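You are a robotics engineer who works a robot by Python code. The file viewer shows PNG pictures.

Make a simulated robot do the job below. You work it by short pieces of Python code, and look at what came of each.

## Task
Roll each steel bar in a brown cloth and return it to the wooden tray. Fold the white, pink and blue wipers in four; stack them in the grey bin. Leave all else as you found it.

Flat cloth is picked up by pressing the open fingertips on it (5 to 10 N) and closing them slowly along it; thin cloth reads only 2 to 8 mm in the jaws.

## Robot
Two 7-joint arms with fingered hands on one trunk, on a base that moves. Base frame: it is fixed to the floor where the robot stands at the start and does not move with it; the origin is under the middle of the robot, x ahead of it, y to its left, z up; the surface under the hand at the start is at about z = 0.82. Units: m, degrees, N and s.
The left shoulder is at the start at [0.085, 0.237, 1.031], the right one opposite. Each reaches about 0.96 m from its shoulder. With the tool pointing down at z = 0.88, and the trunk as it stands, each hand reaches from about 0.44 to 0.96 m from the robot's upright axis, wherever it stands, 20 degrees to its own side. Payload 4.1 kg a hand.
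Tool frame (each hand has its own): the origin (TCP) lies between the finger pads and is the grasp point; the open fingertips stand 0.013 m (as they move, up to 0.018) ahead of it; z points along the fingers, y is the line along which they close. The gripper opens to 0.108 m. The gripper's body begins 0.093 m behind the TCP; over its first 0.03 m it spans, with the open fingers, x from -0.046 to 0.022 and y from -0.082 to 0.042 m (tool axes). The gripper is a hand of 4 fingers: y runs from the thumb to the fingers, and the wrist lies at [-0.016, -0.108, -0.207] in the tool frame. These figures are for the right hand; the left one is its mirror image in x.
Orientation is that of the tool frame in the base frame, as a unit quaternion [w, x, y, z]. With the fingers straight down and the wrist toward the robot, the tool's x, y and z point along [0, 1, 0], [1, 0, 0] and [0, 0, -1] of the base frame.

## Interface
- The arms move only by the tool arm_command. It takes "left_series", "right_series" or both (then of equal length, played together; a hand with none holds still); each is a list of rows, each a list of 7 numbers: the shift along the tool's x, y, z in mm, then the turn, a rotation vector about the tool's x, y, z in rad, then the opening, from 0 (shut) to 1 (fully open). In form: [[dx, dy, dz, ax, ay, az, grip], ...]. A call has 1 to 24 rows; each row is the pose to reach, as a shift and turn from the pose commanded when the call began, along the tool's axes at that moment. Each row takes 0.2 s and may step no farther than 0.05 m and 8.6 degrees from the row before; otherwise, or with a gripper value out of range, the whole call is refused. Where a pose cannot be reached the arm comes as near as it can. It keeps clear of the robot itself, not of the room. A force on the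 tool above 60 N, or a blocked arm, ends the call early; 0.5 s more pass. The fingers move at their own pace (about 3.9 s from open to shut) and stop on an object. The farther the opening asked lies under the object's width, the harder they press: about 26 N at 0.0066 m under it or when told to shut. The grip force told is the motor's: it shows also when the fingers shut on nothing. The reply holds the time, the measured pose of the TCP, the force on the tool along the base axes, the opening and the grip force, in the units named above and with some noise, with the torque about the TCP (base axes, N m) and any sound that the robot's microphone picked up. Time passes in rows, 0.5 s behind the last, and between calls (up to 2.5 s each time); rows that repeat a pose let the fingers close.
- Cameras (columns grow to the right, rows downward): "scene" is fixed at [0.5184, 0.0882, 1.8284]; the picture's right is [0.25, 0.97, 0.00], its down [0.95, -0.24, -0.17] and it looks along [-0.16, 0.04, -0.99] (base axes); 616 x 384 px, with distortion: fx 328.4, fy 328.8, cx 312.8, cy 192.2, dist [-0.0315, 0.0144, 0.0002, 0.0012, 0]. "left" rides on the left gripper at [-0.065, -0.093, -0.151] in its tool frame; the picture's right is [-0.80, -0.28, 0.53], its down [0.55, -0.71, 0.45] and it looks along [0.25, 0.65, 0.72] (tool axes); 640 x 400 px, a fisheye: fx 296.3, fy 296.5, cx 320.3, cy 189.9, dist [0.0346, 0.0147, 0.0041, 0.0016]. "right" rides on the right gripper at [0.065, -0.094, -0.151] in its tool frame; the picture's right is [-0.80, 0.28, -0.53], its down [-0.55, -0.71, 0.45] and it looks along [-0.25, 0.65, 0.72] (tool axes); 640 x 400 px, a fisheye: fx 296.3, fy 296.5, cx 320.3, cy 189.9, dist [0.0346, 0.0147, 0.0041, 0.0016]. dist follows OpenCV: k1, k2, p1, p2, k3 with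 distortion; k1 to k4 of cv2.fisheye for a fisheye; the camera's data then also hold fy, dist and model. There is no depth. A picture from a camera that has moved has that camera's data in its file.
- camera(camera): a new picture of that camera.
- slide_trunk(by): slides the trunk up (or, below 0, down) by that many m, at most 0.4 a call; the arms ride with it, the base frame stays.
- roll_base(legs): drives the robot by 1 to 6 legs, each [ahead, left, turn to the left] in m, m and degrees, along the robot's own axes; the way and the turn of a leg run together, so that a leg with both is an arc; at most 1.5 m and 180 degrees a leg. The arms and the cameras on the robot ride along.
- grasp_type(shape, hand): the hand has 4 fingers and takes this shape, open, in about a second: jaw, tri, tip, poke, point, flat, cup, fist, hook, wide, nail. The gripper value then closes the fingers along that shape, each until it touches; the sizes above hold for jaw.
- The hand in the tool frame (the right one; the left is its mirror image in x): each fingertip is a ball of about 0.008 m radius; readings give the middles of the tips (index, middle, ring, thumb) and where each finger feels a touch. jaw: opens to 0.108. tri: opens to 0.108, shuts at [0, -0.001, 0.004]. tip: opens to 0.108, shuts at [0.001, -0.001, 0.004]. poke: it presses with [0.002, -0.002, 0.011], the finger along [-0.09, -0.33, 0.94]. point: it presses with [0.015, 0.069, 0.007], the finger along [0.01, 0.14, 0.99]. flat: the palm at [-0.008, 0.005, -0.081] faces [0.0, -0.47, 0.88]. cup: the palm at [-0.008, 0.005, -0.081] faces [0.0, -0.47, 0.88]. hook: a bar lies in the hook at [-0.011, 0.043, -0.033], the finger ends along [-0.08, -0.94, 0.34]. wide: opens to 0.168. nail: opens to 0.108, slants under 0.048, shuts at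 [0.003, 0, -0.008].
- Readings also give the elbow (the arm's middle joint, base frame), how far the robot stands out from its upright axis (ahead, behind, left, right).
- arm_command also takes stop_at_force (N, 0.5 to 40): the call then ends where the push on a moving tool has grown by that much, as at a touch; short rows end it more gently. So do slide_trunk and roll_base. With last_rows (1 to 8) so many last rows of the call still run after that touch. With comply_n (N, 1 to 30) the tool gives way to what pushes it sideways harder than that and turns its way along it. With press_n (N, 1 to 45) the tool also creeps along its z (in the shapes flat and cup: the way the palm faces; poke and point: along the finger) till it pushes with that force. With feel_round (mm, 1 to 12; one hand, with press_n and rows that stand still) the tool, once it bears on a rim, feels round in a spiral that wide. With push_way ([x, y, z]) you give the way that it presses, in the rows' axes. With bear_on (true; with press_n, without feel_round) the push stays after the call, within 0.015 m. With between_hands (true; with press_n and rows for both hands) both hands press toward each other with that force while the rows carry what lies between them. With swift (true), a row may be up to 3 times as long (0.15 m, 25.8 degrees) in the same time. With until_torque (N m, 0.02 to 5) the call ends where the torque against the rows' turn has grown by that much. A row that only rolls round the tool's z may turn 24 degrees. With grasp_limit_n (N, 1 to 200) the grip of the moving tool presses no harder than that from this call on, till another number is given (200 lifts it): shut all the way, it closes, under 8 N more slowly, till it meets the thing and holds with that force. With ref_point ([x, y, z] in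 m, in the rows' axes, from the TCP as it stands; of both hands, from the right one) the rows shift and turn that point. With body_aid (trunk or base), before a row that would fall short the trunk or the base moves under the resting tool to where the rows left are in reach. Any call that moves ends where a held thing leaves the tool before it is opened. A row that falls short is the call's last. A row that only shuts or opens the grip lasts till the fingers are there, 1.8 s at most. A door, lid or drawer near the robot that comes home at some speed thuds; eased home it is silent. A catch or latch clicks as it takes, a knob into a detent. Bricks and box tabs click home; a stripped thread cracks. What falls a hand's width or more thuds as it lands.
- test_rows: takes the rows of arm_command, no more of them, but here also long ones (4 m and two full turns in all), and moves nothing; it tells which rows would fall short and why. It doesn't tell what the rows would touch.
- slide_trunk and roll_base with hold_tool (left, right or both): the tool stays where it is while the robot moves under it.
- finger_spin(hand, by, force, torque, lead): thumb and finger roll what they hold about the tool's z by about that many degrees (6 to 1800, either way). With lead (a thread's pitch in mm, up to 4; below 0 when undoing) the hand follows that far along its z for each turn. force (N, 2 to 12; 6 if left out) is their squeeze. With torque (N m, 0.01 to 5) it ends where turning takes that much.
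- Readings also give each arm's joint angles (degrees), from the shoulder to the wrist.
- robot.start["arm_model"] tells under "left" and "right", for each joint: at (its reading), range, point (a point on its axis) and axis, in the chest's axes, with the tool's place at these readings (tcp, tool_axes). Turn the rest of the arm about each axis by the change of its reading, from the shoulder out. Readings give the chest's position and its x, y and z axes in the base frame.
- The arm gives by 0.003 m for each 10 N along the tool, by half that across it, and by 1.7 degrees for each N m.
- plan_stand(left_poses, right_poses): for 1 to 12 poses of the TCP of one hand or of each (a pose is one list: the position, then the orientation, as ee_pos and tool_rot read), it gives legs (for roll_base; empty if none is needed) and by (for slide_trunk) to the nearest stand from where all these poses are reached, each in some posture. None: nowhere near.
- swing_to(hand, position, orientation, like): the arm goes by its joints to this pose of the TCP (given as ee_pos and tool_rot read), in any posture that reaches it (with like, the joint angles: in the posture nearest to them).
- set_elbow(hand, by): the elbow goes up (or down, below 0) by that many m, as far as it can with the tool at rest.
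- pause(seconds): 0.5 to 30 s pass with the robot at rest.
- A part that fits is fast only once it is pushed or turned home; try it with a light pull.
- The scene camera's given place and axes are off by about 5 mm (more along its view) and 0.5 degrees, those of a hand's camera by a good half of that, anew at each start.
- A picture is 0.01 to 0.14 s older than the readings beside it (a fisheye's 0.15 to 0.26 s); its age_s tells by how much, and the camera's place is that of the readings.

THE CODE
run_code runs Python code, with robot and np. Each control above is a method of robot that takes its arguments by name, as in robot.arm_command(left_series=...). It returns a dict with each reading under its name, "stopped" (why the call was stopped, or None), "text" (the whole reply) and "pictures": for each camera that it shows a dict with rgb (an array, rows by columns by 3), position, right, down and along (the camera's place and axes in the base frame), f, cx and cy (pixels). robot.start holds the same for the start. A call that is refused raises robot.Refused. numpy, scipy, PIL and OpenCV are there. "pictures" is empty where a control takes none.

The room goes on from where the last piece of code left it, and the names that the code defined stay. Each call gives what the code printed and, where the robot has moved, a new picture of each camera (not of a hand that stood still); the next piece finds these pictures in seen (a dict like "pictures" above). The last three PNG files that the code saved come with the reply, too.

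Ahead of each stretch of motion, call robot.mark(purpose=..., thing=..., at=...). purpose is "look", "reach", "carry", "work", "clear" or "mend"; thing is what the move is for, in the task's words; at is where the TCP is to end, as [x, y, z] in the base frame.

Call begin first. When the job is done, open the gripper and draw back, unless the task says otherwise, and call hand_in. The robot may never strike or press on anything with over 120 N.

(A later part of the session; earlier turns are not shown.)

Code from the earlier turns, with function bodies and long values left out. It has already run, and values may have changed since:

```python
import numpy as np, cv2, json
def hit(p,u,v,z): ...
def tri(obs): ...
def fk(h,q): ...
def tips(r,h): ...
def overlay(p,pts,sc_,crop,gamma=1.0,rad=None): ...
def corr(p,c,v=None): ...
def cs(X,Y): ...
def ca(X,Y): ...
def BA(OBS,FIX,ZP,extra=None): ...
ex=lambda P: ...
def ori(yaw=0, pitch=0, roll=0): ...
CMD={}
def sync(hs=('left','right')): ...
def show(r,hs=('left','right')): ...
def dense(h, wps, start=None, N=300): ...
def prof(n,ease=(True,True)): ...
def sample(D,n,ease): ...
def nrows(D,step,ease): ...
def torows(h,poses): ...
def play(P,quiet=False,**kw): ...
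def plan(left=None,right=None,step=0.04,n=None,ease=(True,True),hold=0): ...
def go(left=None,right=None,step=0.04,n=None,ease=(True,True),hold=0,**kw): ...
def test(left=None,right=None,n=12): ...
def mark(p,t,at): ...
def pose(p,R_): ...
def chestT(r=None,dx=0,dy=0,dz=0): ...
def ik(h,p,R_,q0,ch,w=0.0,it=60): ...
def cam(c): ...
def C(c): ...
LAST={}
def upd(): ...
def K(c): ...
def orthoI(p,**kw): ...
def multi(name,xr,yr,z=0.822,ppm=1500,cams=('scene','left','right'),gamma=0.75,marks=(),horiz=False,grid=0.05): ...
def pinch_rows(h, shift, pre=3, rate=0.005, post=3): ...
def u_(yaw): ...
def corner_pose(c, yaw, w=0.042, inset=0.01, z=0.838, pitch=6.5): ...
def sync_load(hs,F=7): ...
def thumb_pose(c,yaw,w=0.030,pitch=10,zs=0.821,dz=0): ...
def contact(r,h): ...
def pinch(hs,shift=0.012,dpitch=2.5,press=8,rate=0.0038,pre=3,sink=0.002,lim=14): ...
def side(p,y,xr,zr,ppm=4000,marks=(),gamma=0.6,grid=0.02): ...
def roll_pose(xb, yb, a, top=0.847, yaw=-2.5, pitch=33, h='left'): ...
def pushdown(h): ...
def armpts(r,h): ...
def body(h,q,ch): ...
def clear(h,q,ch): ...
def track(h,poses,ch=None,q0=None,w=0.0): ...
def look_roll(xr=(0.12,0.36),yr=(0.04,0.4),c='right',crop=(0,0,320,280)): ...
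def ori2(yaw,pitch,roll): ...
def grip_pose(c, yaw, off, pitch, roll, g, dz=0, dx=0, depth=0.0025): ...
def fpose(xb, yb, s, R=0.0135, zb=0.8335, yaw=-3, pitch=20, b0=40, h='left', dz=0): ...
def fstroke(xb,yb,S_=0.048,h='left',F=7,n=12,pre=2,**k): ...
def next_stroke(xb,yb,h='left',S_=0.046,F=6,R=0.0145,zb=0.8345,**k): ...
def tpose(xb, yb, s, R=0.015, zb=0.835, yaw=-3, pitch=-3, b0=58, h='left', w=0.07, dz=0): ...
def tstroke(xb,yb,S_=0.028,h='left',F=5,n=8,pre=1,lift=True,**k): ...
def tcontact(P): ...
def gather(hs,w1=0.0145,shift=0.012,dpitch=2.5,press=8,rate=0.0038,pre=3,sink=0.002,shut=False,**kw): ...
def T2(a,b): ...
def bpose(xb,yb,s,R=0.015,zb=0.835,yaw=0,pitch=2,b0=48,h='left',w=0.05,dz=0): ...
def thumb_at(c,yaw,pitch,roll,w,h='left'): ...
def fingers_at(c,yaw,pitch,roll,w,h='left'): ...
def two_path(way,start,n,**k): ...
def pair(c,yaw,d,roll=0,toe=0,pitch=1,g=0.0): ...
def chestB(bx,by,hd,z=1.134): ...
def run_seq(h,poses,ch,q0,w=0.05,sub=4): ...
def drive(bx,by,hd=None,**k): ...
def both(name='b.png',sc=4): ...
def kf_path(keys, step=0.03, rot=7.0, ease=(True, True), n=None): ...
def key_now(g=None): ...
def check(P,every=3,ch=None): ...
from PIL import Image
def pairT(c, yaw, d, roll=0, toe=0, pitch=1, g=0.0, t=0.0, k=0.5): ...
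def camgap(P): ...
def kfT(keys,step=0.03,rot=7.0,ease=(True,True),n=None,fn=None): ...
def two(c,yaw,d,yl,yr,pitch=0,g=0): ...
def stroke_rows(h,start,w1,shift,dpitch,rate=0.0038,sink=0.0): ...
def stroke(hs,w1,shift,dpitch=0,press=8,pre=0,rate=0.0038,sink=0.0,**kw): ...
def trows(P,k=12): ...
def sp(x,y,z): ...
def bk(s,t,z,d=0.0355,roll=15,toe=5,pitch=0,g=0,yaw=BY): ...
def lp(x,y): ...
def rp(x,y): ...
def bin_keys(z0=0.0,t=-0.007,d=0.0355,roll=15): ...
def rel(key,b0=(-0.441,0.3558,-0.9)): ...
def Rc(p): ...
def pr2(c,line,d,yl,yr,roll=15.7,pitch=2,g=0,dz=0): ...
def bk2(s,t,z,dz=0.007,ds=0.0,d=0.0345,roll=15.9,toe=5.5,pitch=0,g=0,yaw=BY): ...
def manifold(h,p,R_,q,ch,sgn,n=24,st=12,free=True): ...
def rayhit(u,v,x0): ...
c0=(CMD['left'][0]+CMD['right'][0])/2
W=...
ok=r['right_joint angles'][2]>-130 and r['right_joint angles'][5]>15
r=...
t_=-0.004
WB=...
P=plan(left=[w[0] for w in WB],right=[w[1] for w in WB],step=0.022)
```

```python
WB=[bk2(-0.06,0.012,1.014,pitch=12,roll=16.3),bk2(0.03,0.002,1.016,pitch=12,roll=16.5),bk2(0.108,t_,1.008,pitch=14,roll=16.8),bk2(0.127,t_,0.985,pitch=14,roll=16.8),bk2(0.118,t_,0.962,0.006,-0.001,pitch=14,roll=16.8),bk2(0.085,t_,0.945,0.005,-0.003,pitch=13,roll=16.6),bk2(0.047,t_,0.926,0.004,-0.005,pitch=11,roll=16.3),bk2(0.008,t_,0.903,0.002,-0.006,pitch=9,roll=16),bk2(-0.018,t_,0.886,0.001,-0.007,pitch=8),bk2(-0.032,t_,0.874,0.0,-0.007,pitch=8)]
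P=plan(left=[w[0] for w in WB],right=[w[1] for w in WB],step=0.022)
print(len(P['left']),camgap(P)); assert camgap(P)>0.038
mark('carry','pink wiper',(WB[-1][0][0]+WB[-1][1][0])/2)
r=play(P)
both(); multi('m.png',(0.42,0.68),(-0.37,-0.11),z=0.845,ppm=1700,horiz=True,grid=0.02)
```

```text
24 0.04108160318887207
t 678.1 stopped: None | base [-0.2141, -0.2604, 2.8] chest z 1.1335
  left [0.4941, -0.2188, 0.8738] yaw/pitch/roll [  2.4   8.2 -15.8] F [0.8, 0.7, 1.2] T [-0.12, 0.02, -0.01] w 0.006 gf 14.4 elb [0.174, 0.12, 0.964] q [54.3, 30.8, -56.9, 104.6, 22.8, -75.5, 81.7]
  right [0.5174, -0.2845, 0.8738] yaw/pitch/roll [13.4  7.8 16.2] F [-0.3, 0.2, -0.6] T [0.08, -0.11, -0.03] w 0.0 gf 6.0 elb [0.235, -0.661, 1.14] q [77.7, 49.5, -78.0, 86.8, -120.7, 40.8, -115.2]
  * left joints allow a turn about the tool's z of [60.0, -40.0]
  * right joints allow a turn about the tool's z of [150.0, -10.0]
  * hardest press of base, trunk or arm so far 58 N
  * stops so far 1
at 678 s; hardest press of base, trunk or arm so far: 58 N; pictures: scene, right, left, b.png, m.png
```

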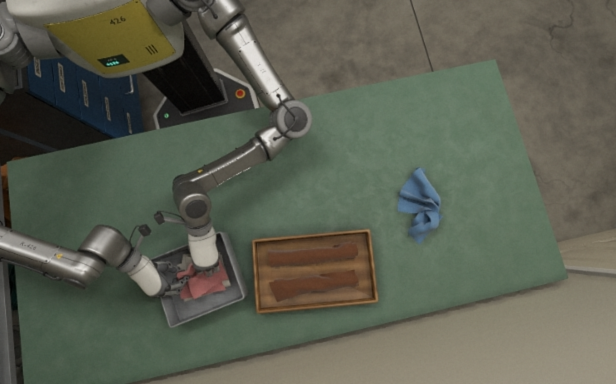

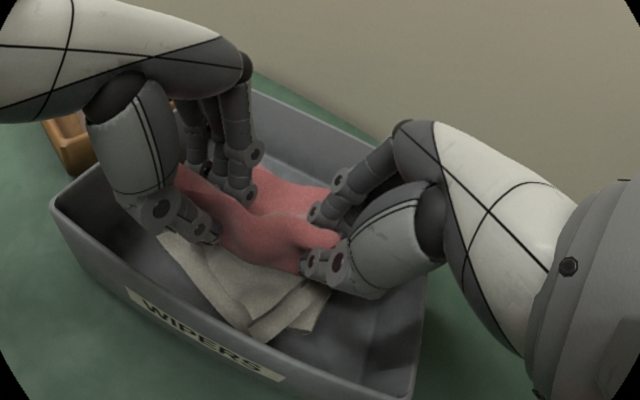

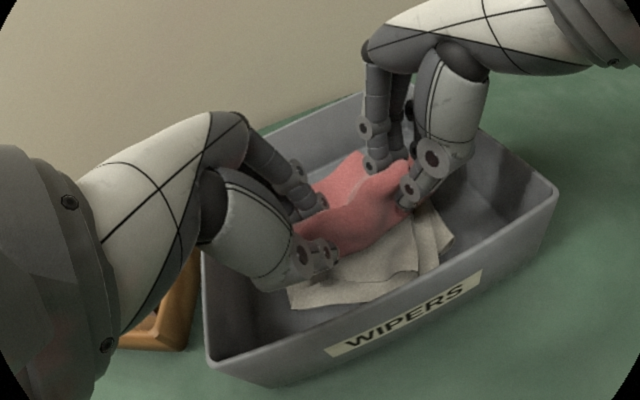

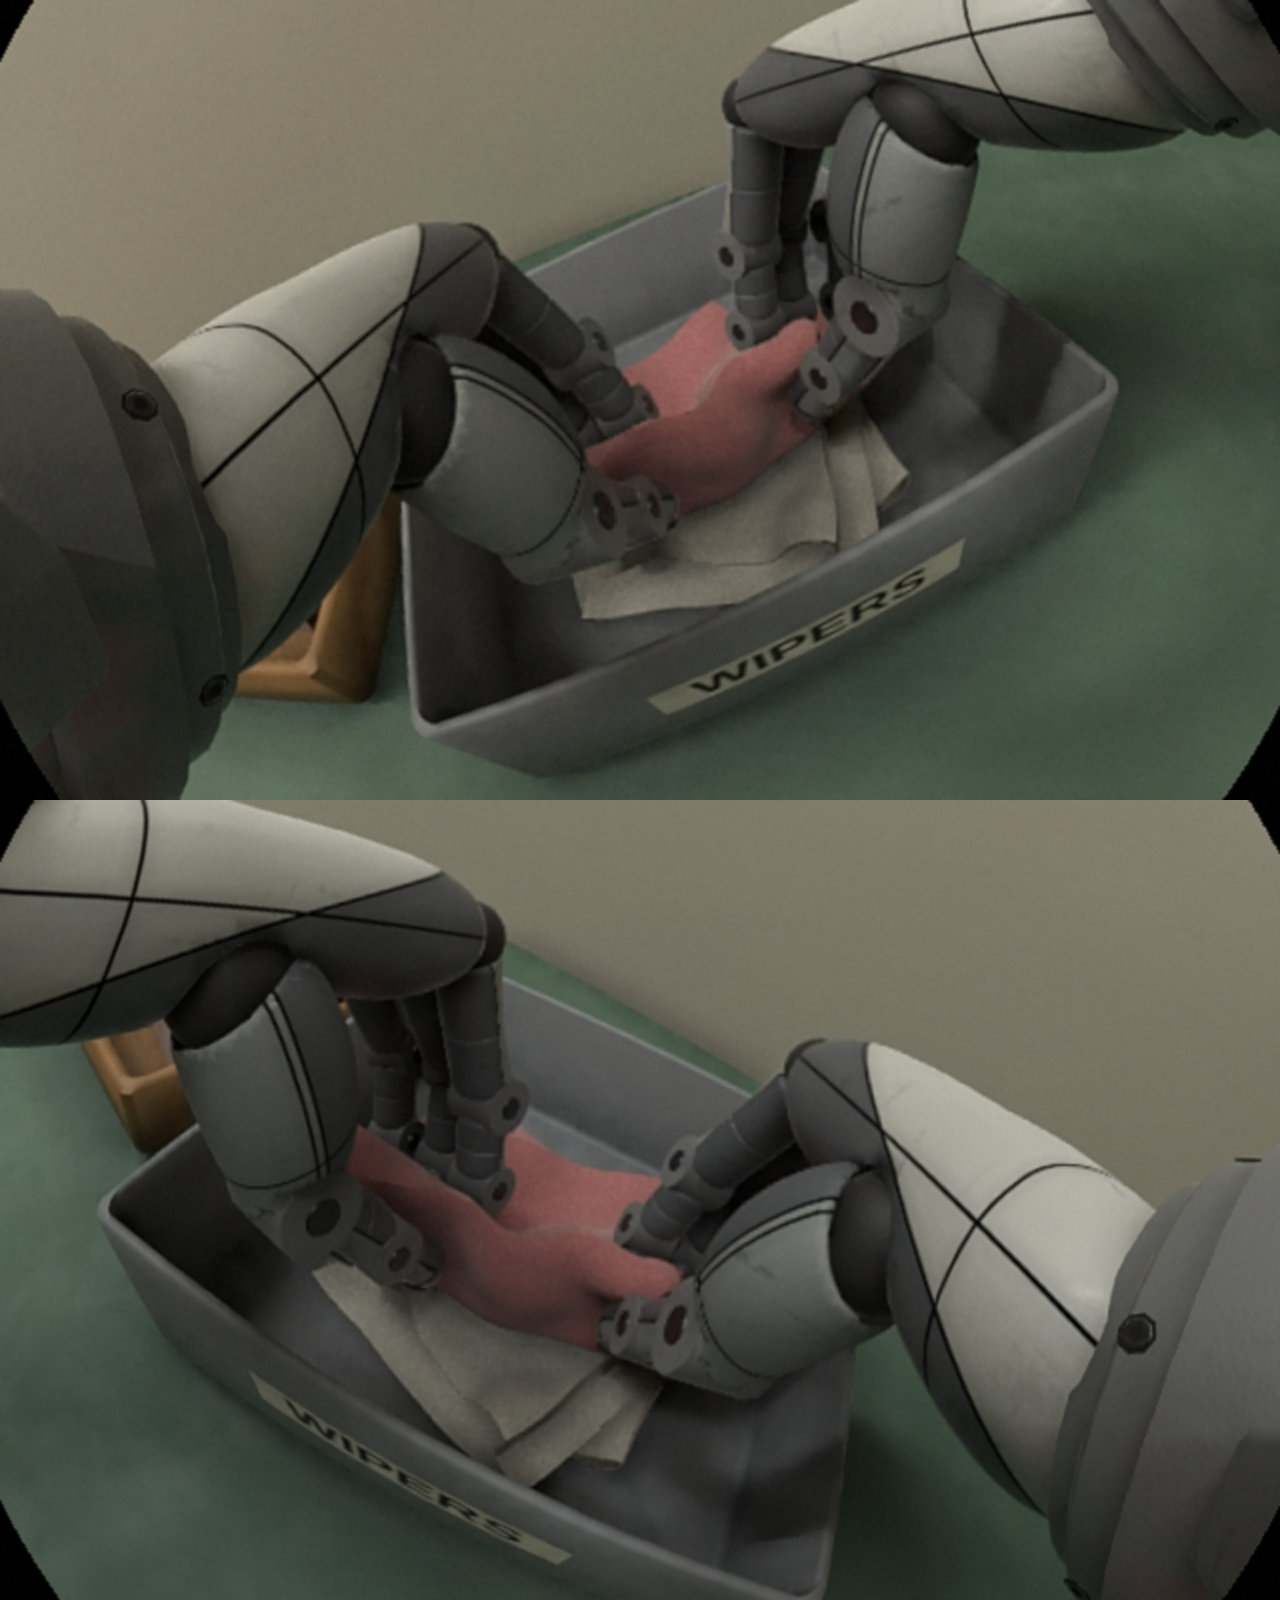

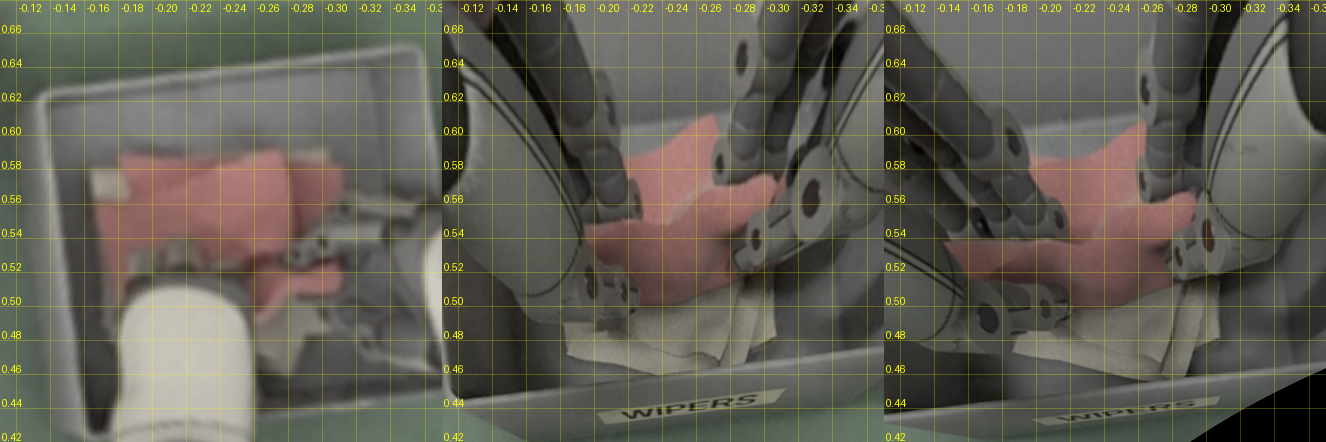

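```python
WR=[bk2(-0.035,t_,0.868,0,-0.007,pitch=8,g=.13),bk2(-0.031,t_,0.867,0,-0.007,pitch=6,g=.27),bk2(-0.034,t_,0.888,0,-0.006,pitch=4,g=.32),bk2(-0.045,t_,0.93,0,-0.003,d=0.04,roll=15,pitch=3,g=.38),bk2(-0.085,t_,0.965,0,0,d=0.055,roll=9,toe=4,pitch=2,g=.42),bk2(-0.15,t_,0.975,0,0,d=0.08,roll=3,toe=2,pitch=2,g=.45)]
P=plan(left=[w[0] for w in WR],right=[w[1] for w in WR],step=0.02)
print(len(P['left']),camgap(P),[round(x[2],2) for x in P['left']]); assert camgap(P)>0.038
mark('clear','pink wiper',(WR[-1][0][0]+WR[-1][1][0])/2)
r=play(P,grasp_limit_n=200)
both(); multi('m.png',(0.42,0.68),(-0.37,-0.11),z=0.845,ppm=1700,horiz=True,grid=0.02)
```

```text
13 0.04212759954381568 [0.18, 0.29, 0.32, 0.35, 0.37, 0.39, 0.41, 0.42, 0.43, 0.44, 0.44, 0.45, 0.45]
t 681.2 stopped: None | base [-0.214, -0.2604, 2.8] chest z 1.1318
  left [0.378, -0.189, 0.9746] yaw/pitch/roll [ 6.   2.  -2.9] F [0.8, 2.9, 0.9] T [-0.47, 0.13, -0.16] w 0.0476 gf 0.1 elb [0.205, 0.148, 1.076] q [69.7, 39.9, -60.1, 127.8, 44.5, -103.6, 93.4]
  right [0.4007, -0.3474, 0.9753] yaw/pitch/roll [10.   2.1  3.1] F [-0.2, 0.6, -0.5] T [-0.23, -0.08, -0.21] w 0.0466 gf 0.0 elb [0.194, -0.706, 1.245] q [92.5, 62.7, -80.6, 111.4, -113.3, 64.3, -108.9]
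  * left joints allow a turn about the tool's z of [260.0, -50.0]
  * right joints allow a turn about the tool's z of [330.0, -40.0]
  * hardest press of base, trunk or arm so far 58 N
  * stops so far 1
at 681 s; hardest press of base, trunk or arm so far: 58 N; pictures: scene, right, left, b.png, m.png
```

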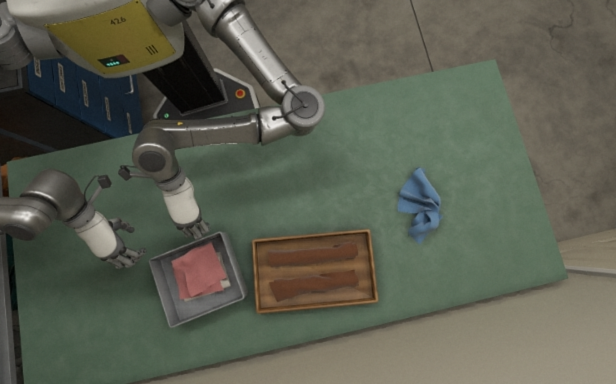

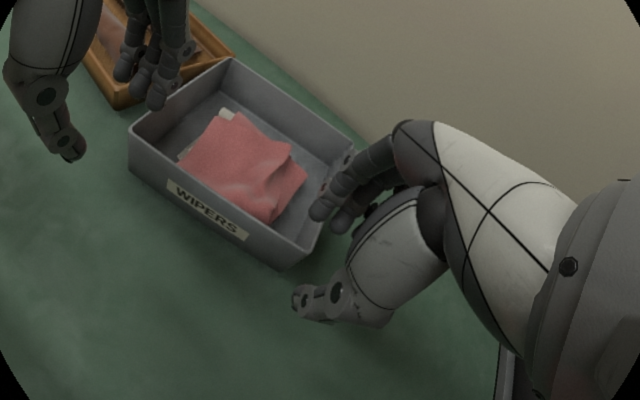

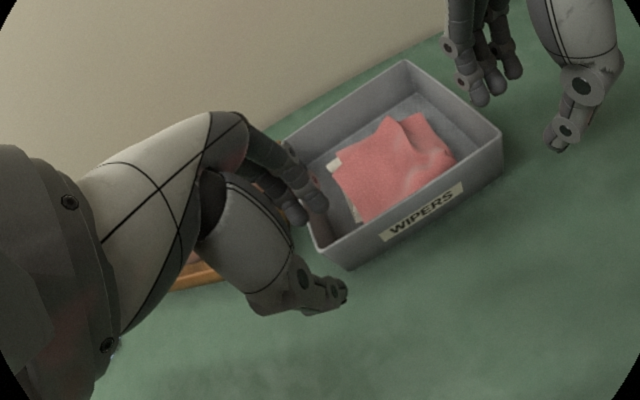

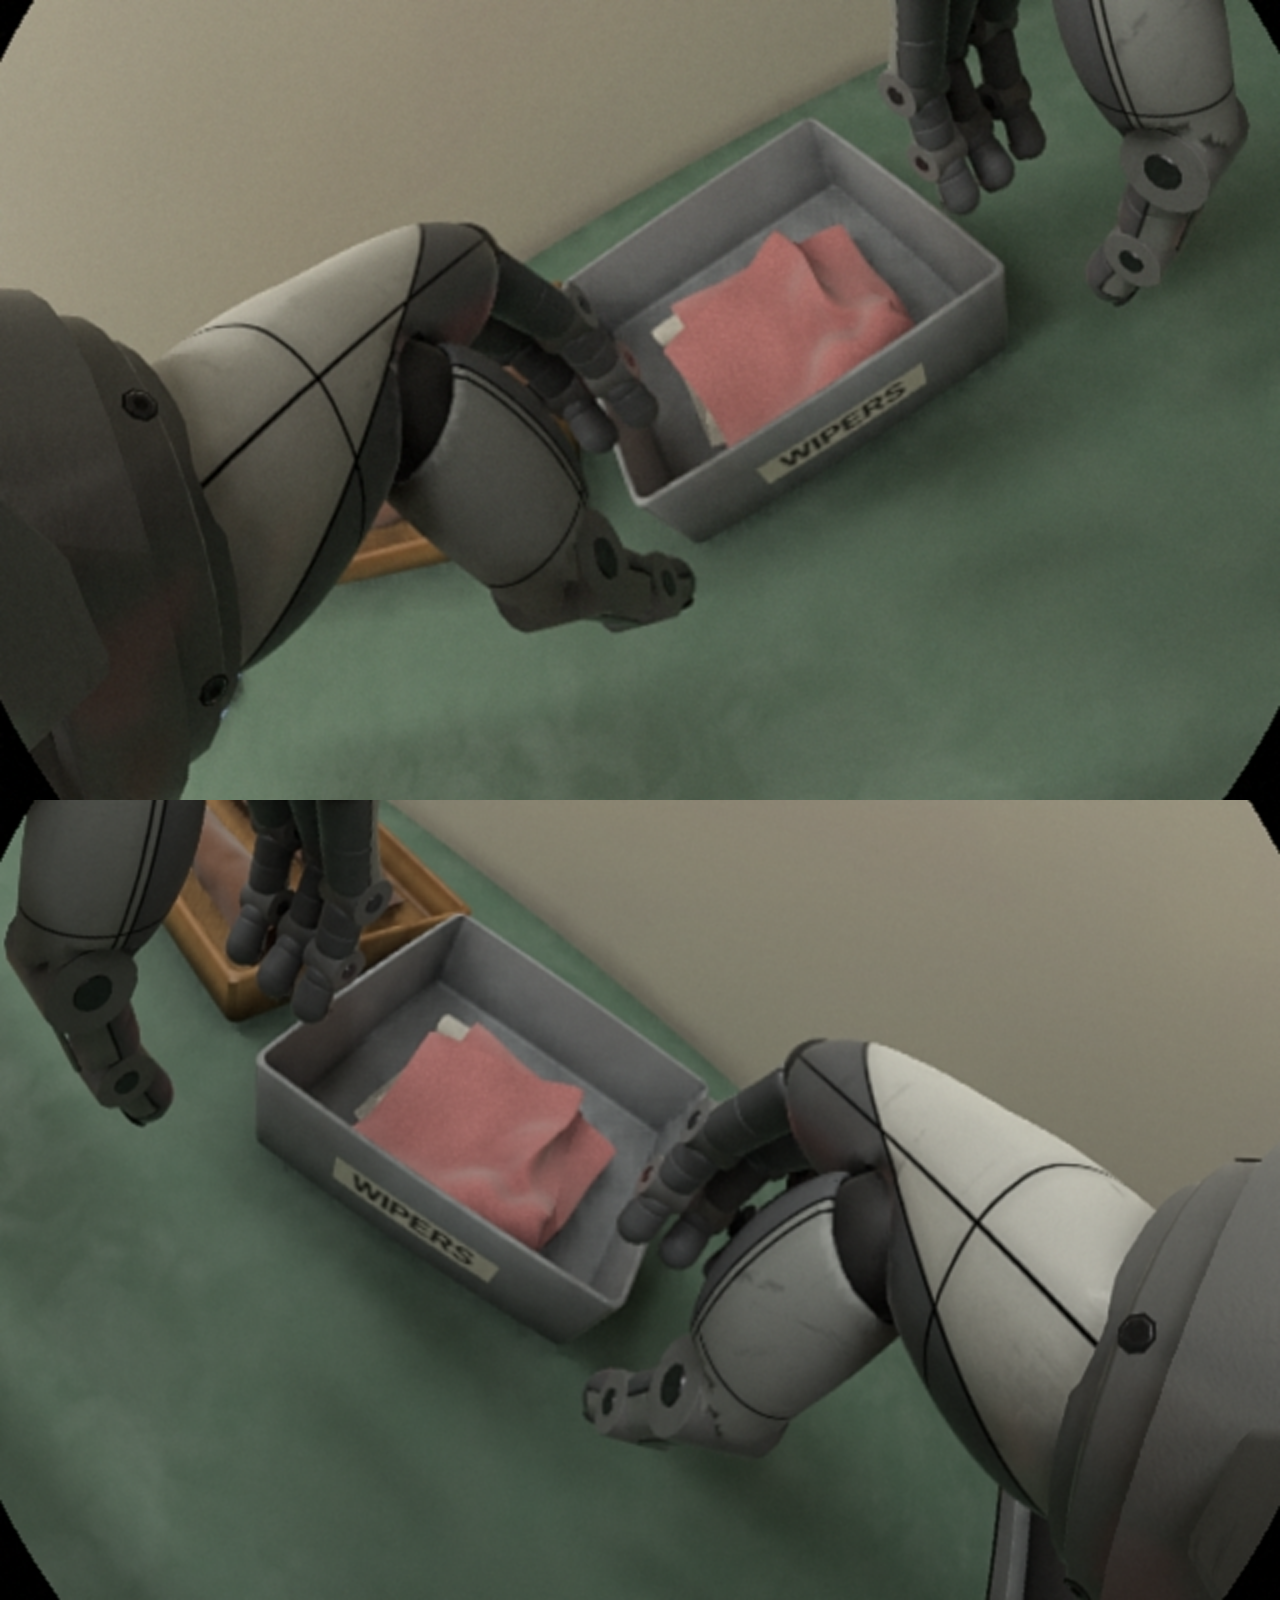

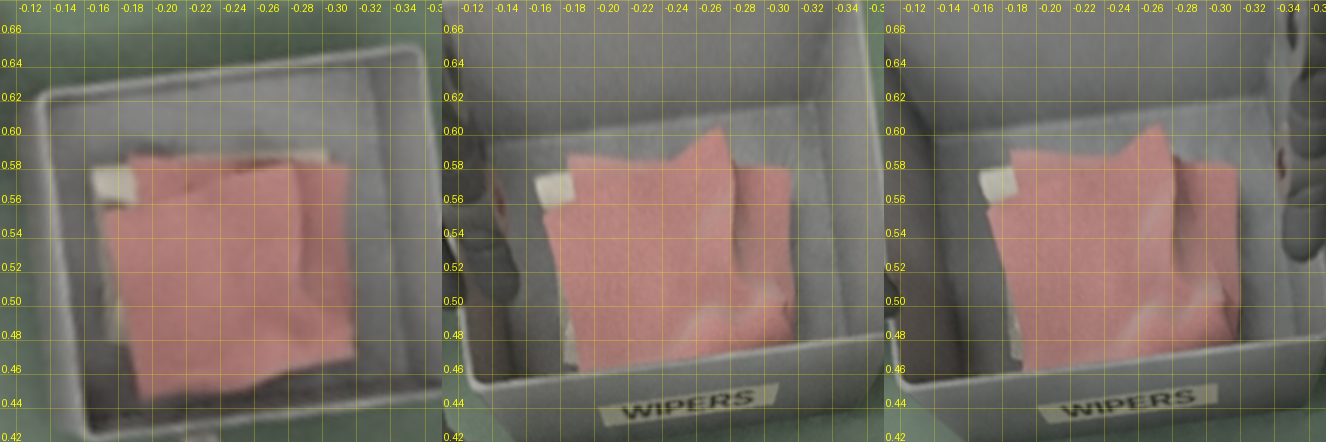

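```python
ims=[np.array(cam('scene')['rgb'],float) for _ in range(6)]
ps=dict(LAST['scene']); ps['rgb']=np.mean(ims,0).astype(np.uint8); LAST['scene']=ps
Image.fromarray(orthoI(K('scene'),xr=(0.33,0.65),yr=(0.32,0.58),z=0.825,ppm=3500,gamma=0.8,marks=(),grid=0.02)).save('m.png')
```

```text
at 681 s; hardest press of base, trunk or arm so far: 58 N; pictures: m.png
```

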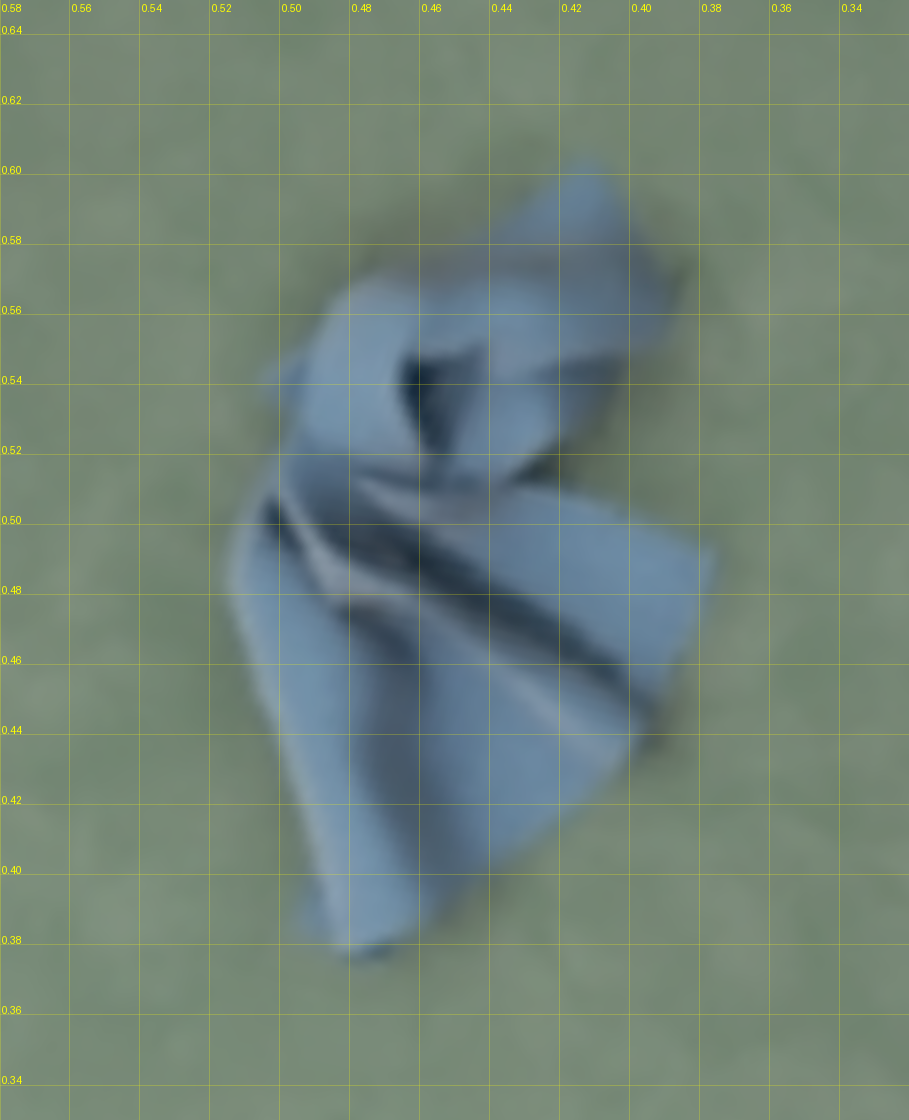

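```python
mark('reach','blue wiper',[0.41,0.355,0.975])
r=drive(-0.11,0.04,35)
both(); multi('m.png',(0.33,0.65),(0.32,0.58),z=0.825,ppm=1700,horiz=True,grid=0.02)
```

```text
t 683.7 stopped: None | base [-0.1096, 0.0385, 35.1] chest z 1.1319
  left [0.3552, 0.4131, 0.9743] yaw/pitch/roll [38.   1.9 -3. ] F [-1.2, 2.2, -1.8] T [-0.41, -0.46, -0.13] w 0.0478 gf 0.1 elb [0.029, 0.606, 1.076] q [69.7, 39.9, -60.0, 127.7, 44.5, -103.6, 93.3]
  right [0.4581, 0.2914, 0.9749] yaw/pitch/roll [42.1  2.   3. ] F [-1.7, 0.3, -0.7] T [-0.03, -0.17, -0.24] w 0.0468 gf 0.1 elb [0.474, -0.123, 1.245] q [92.5, 62.6, -80.6, 111.3, -113.1, 64.3, -109.0]
  * hardest press of base, trunk or arm so far 58 N
  * stops so far 1
at 684 s; hardest press of base, trunk or arm so far: 58 N; pictures: scene, right, left, b.png, m.png
```

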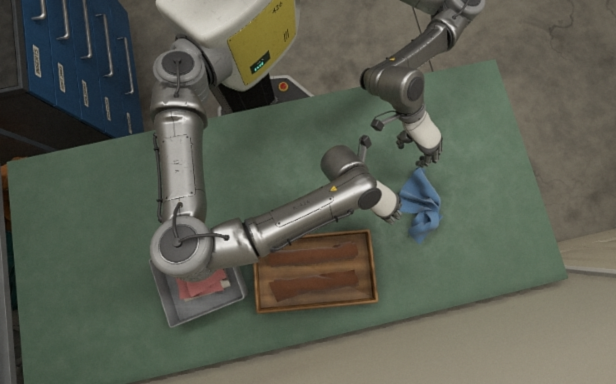

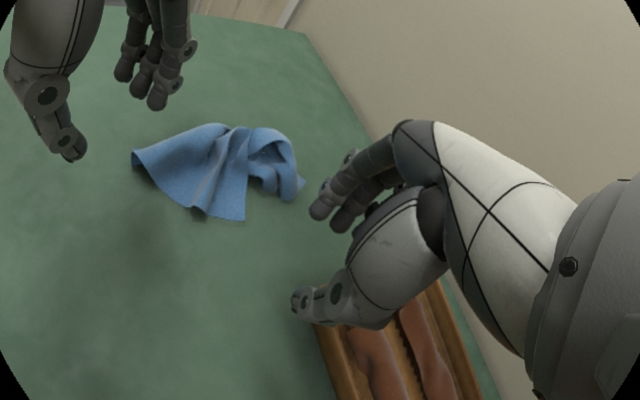

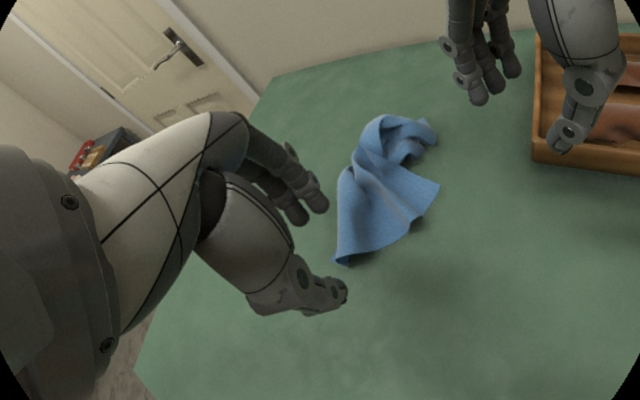

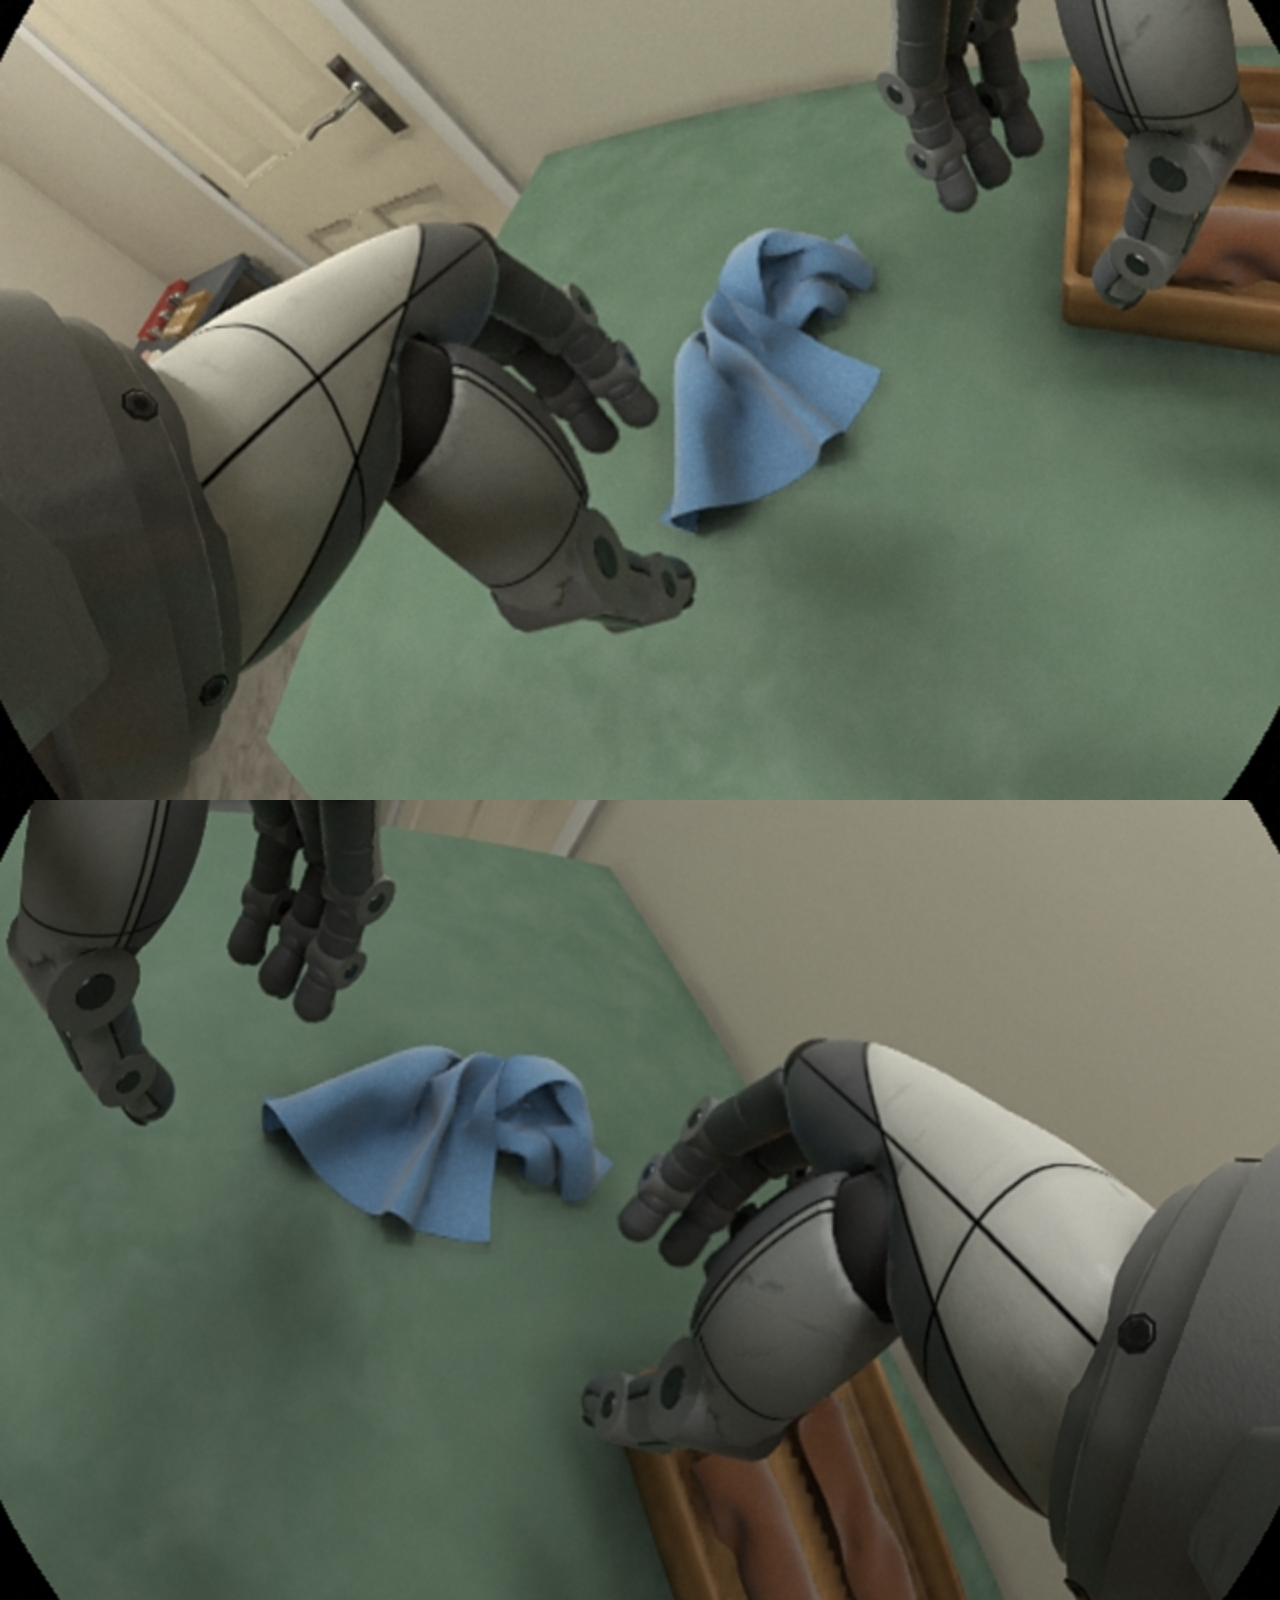

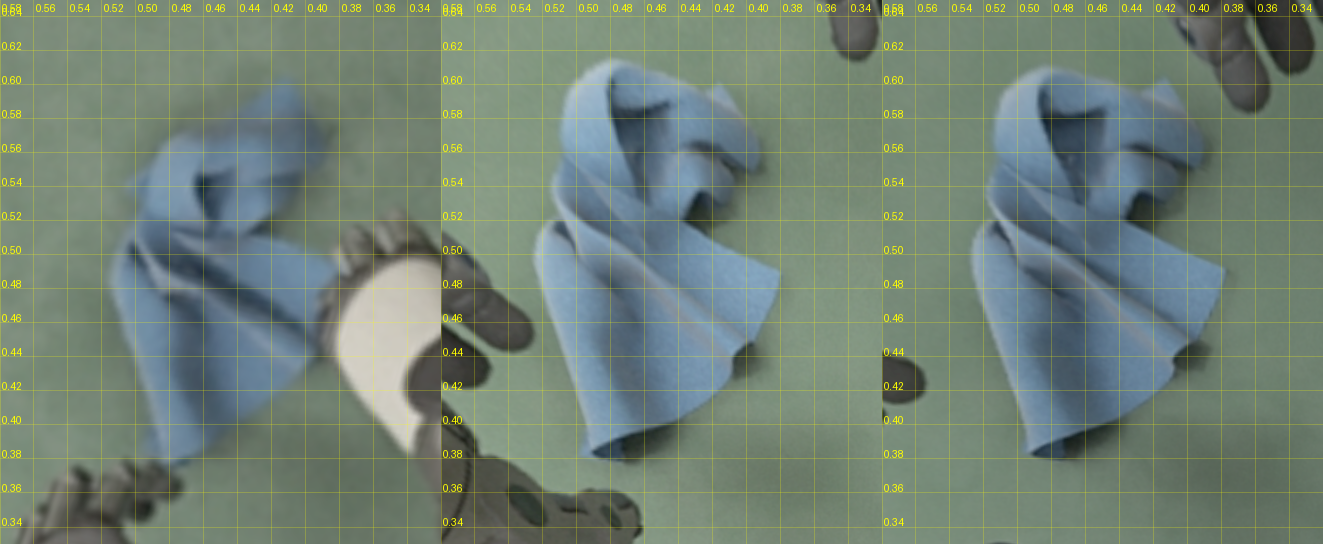

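```python
def avg(c,n=5):
    ps=[cam(c) for _ in range(n)]; p=dict(ps[-1]); p['rgb']=np.mean([np.array(x['rgb'],float) for x in ps],0).astype(np.uint8); LAST[c]=p
avg('left');avg('right')
Image.fromarray(overlay(K('left'),[],8,(315,105,455,280),0.8)).save('z1.png')
Image.fromarray(overlay(K('right'),[],7,(120,110,320,235),0.7)).save('z2.png')
print('A',tri([(K('left'),440,185),(K('right'),244.5,221)]))
print('pleat top',tri([(K('left'),334.5,260),(K('right'),132.5,151)]))
print('pleat foot',tri([(K('left'),348,266.5),(K('right'),133,167)]))
print('far corner',tri([(K('left'),423,117),(K('right'),306,182)]))
print(hit(K('left'),330.5,260,0.822))
```

```text
A (array([0.50489601, 0.38648199, 0.79792497]), [0.0004, 0.0004])
pleat top (array([0.38342954, 0.49226777, 0.82483689]), [0.0005, 0.0005])
pleat foot (array([0.38284017, 0.48278385, 0.80522357]), [0.0006, 0.0006])
far corner (array([0.62929433, 0.42599189, 0.79463253]), [0.0003, 0.0003])
[0.38289052 0.4990917  0.822     ]
at 684 s; hardest press of base, trunk or arm so far: 58 N; pictures: z1.png, z2.png
```

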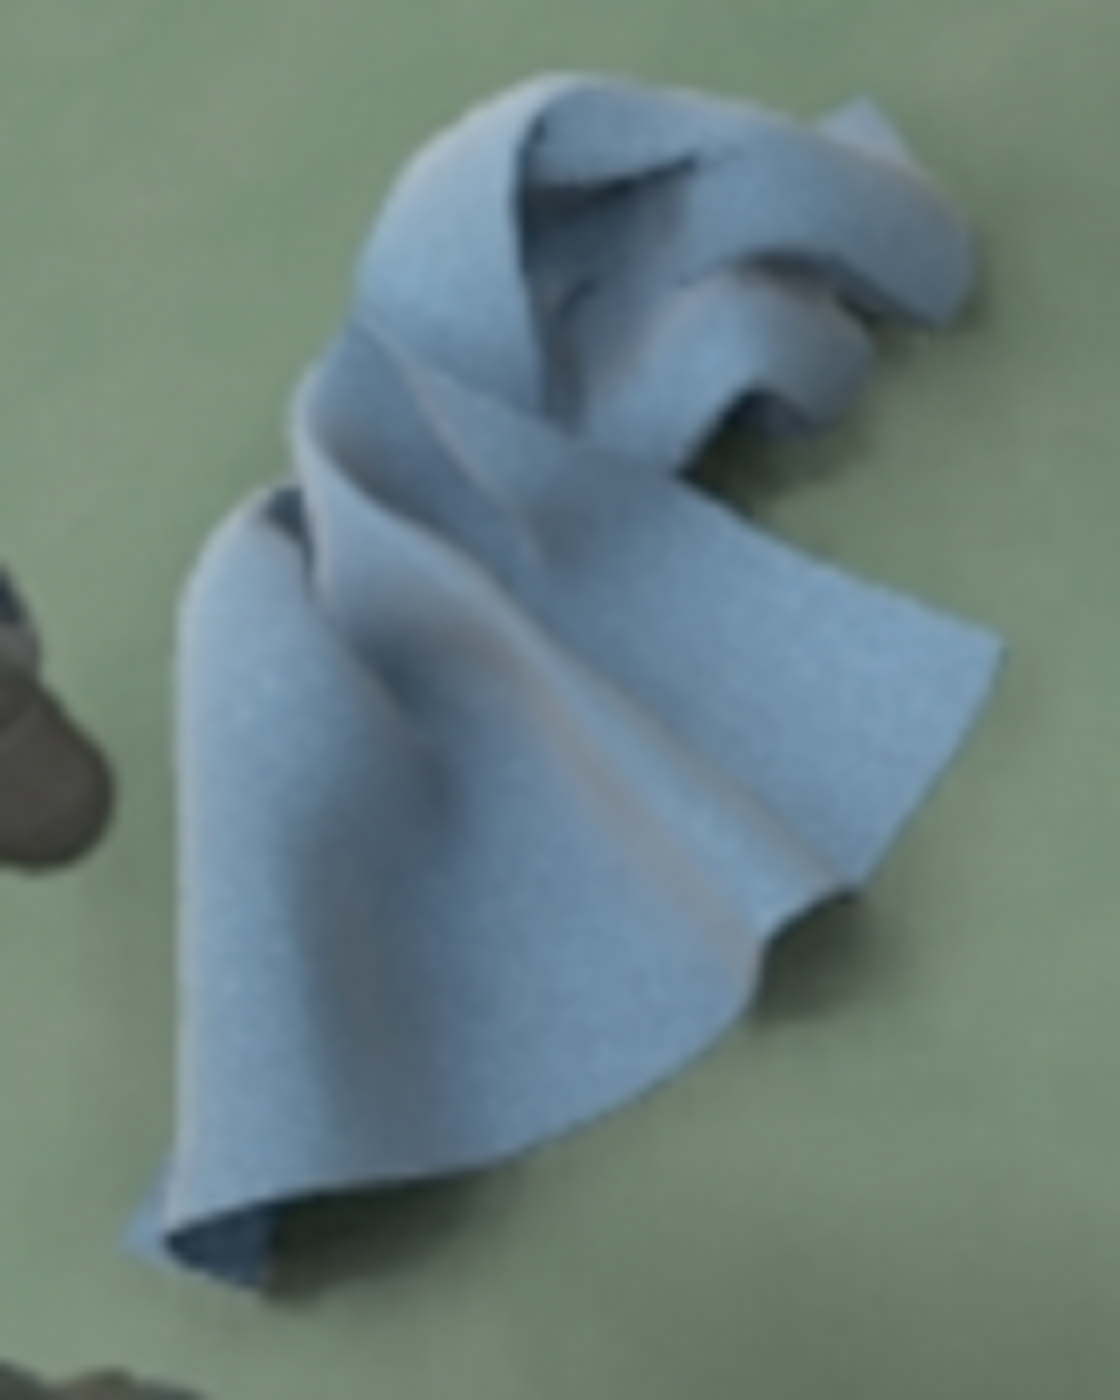

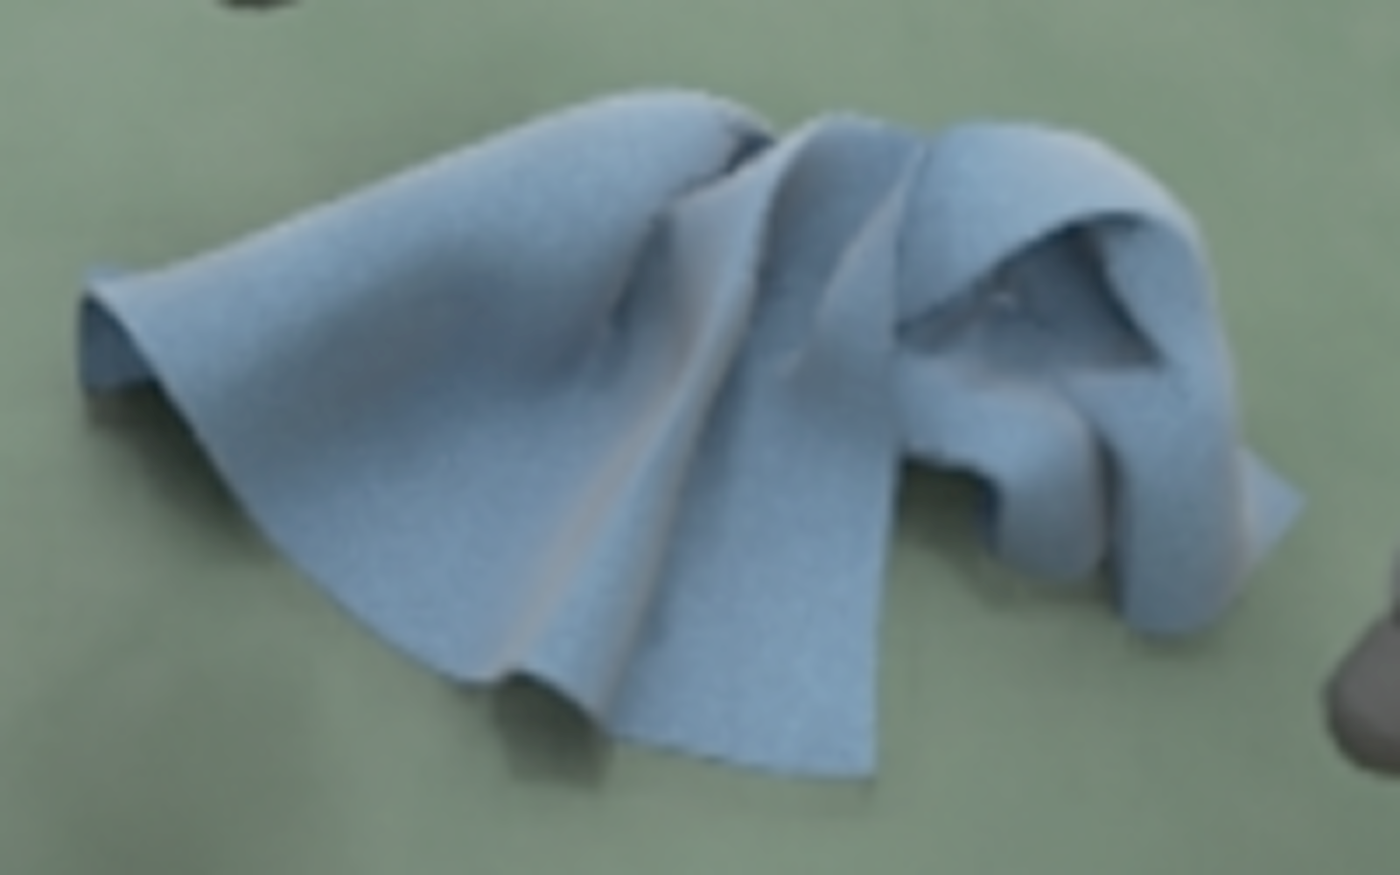

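```python
pA,RA,gA=thumb_pose((0.4565,0.3965),42,w=0.044,pitch=2.2,zs=0.822)
print(pA)
hov=(pA+[0,0,0.035],RA,gA)
Lh=(np.array([0.365,0.485,0.915]),ori(15,2,0),0.046/0.108)
P=plan(left=[Lh],right=[(pA+[-0.008,-0.03,0.10],RA,gA),hov],step=0.03)
print(len(P['left']),camgap(P)); check(P,every=2)
mark('reach','blue wiper',pA)
r=play(P)
avg('left',3);avg('right',3);LAST['scene']=cam('scene')
mk=[tuple(x[:2]) for x in tips(r,'right')]
multi('m.png',(0.35,0.61),(0.33,0.55),z=0.823,ppm=2000,horiz=True,grid=0.02,marks=mk); both()
```

```text
[0.48034636 0.41797136 0.83594208]
8 0.04544657283068887
left err 0.0000 margin [(16, 3), (17, 3), (20, 3), (22, 3), (23, 3)] clear 0.204 [ 70.  54. -72. 121.  46. -69.  69.]
right err 0.0000 margin [(36, 3), (43, 3), (46, 4), (45, 4), (44, 7)] clear 0.176 [  93.   39.  -92.   86. -119.   56. -107.]
t 685.7 stopped: None | base [-0.1096, 0.0383, 35.1] chest z 1.132
  left [0.3648, 0.485, 0.9154] yaw/pitch/roll [15.2  1.8  0.1] F [-0.3, 2.0, 0.3] T [-0.32, -0.16, -0.12] w 0.0466 gf 0.0 elb [-0.044, 0.637, 1.06] q [62.2, 49.8, -61.0, 120.8, 44.4, -76.4, 62.7]
  right [0.4801, 0.4173, 0.8713] yaw/pitch/roll [42.1  2.2  0.1] F [-1.6, -0.7, 1.4] T [0.01, -0.04, -0.11] w 0.0437 gf 0.2 elb [0.469, 0.013, 1.1759] q [87.6, 40.2, -84.5, 87.1, -122.3, 60.5, -109.9]
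  * left joints allow a turn about the tool's z of [190.0, -30.0]
  * right joints allow a turn about the tool's z of [60.0, -30.0]
  * hardest press of base, trunk or arm so far 58 N
  * stops so far 1
at 686 s; hardest press of base, trunk or arm so far: 58 N; pictures: scene, right, left, m.png, b.png
```

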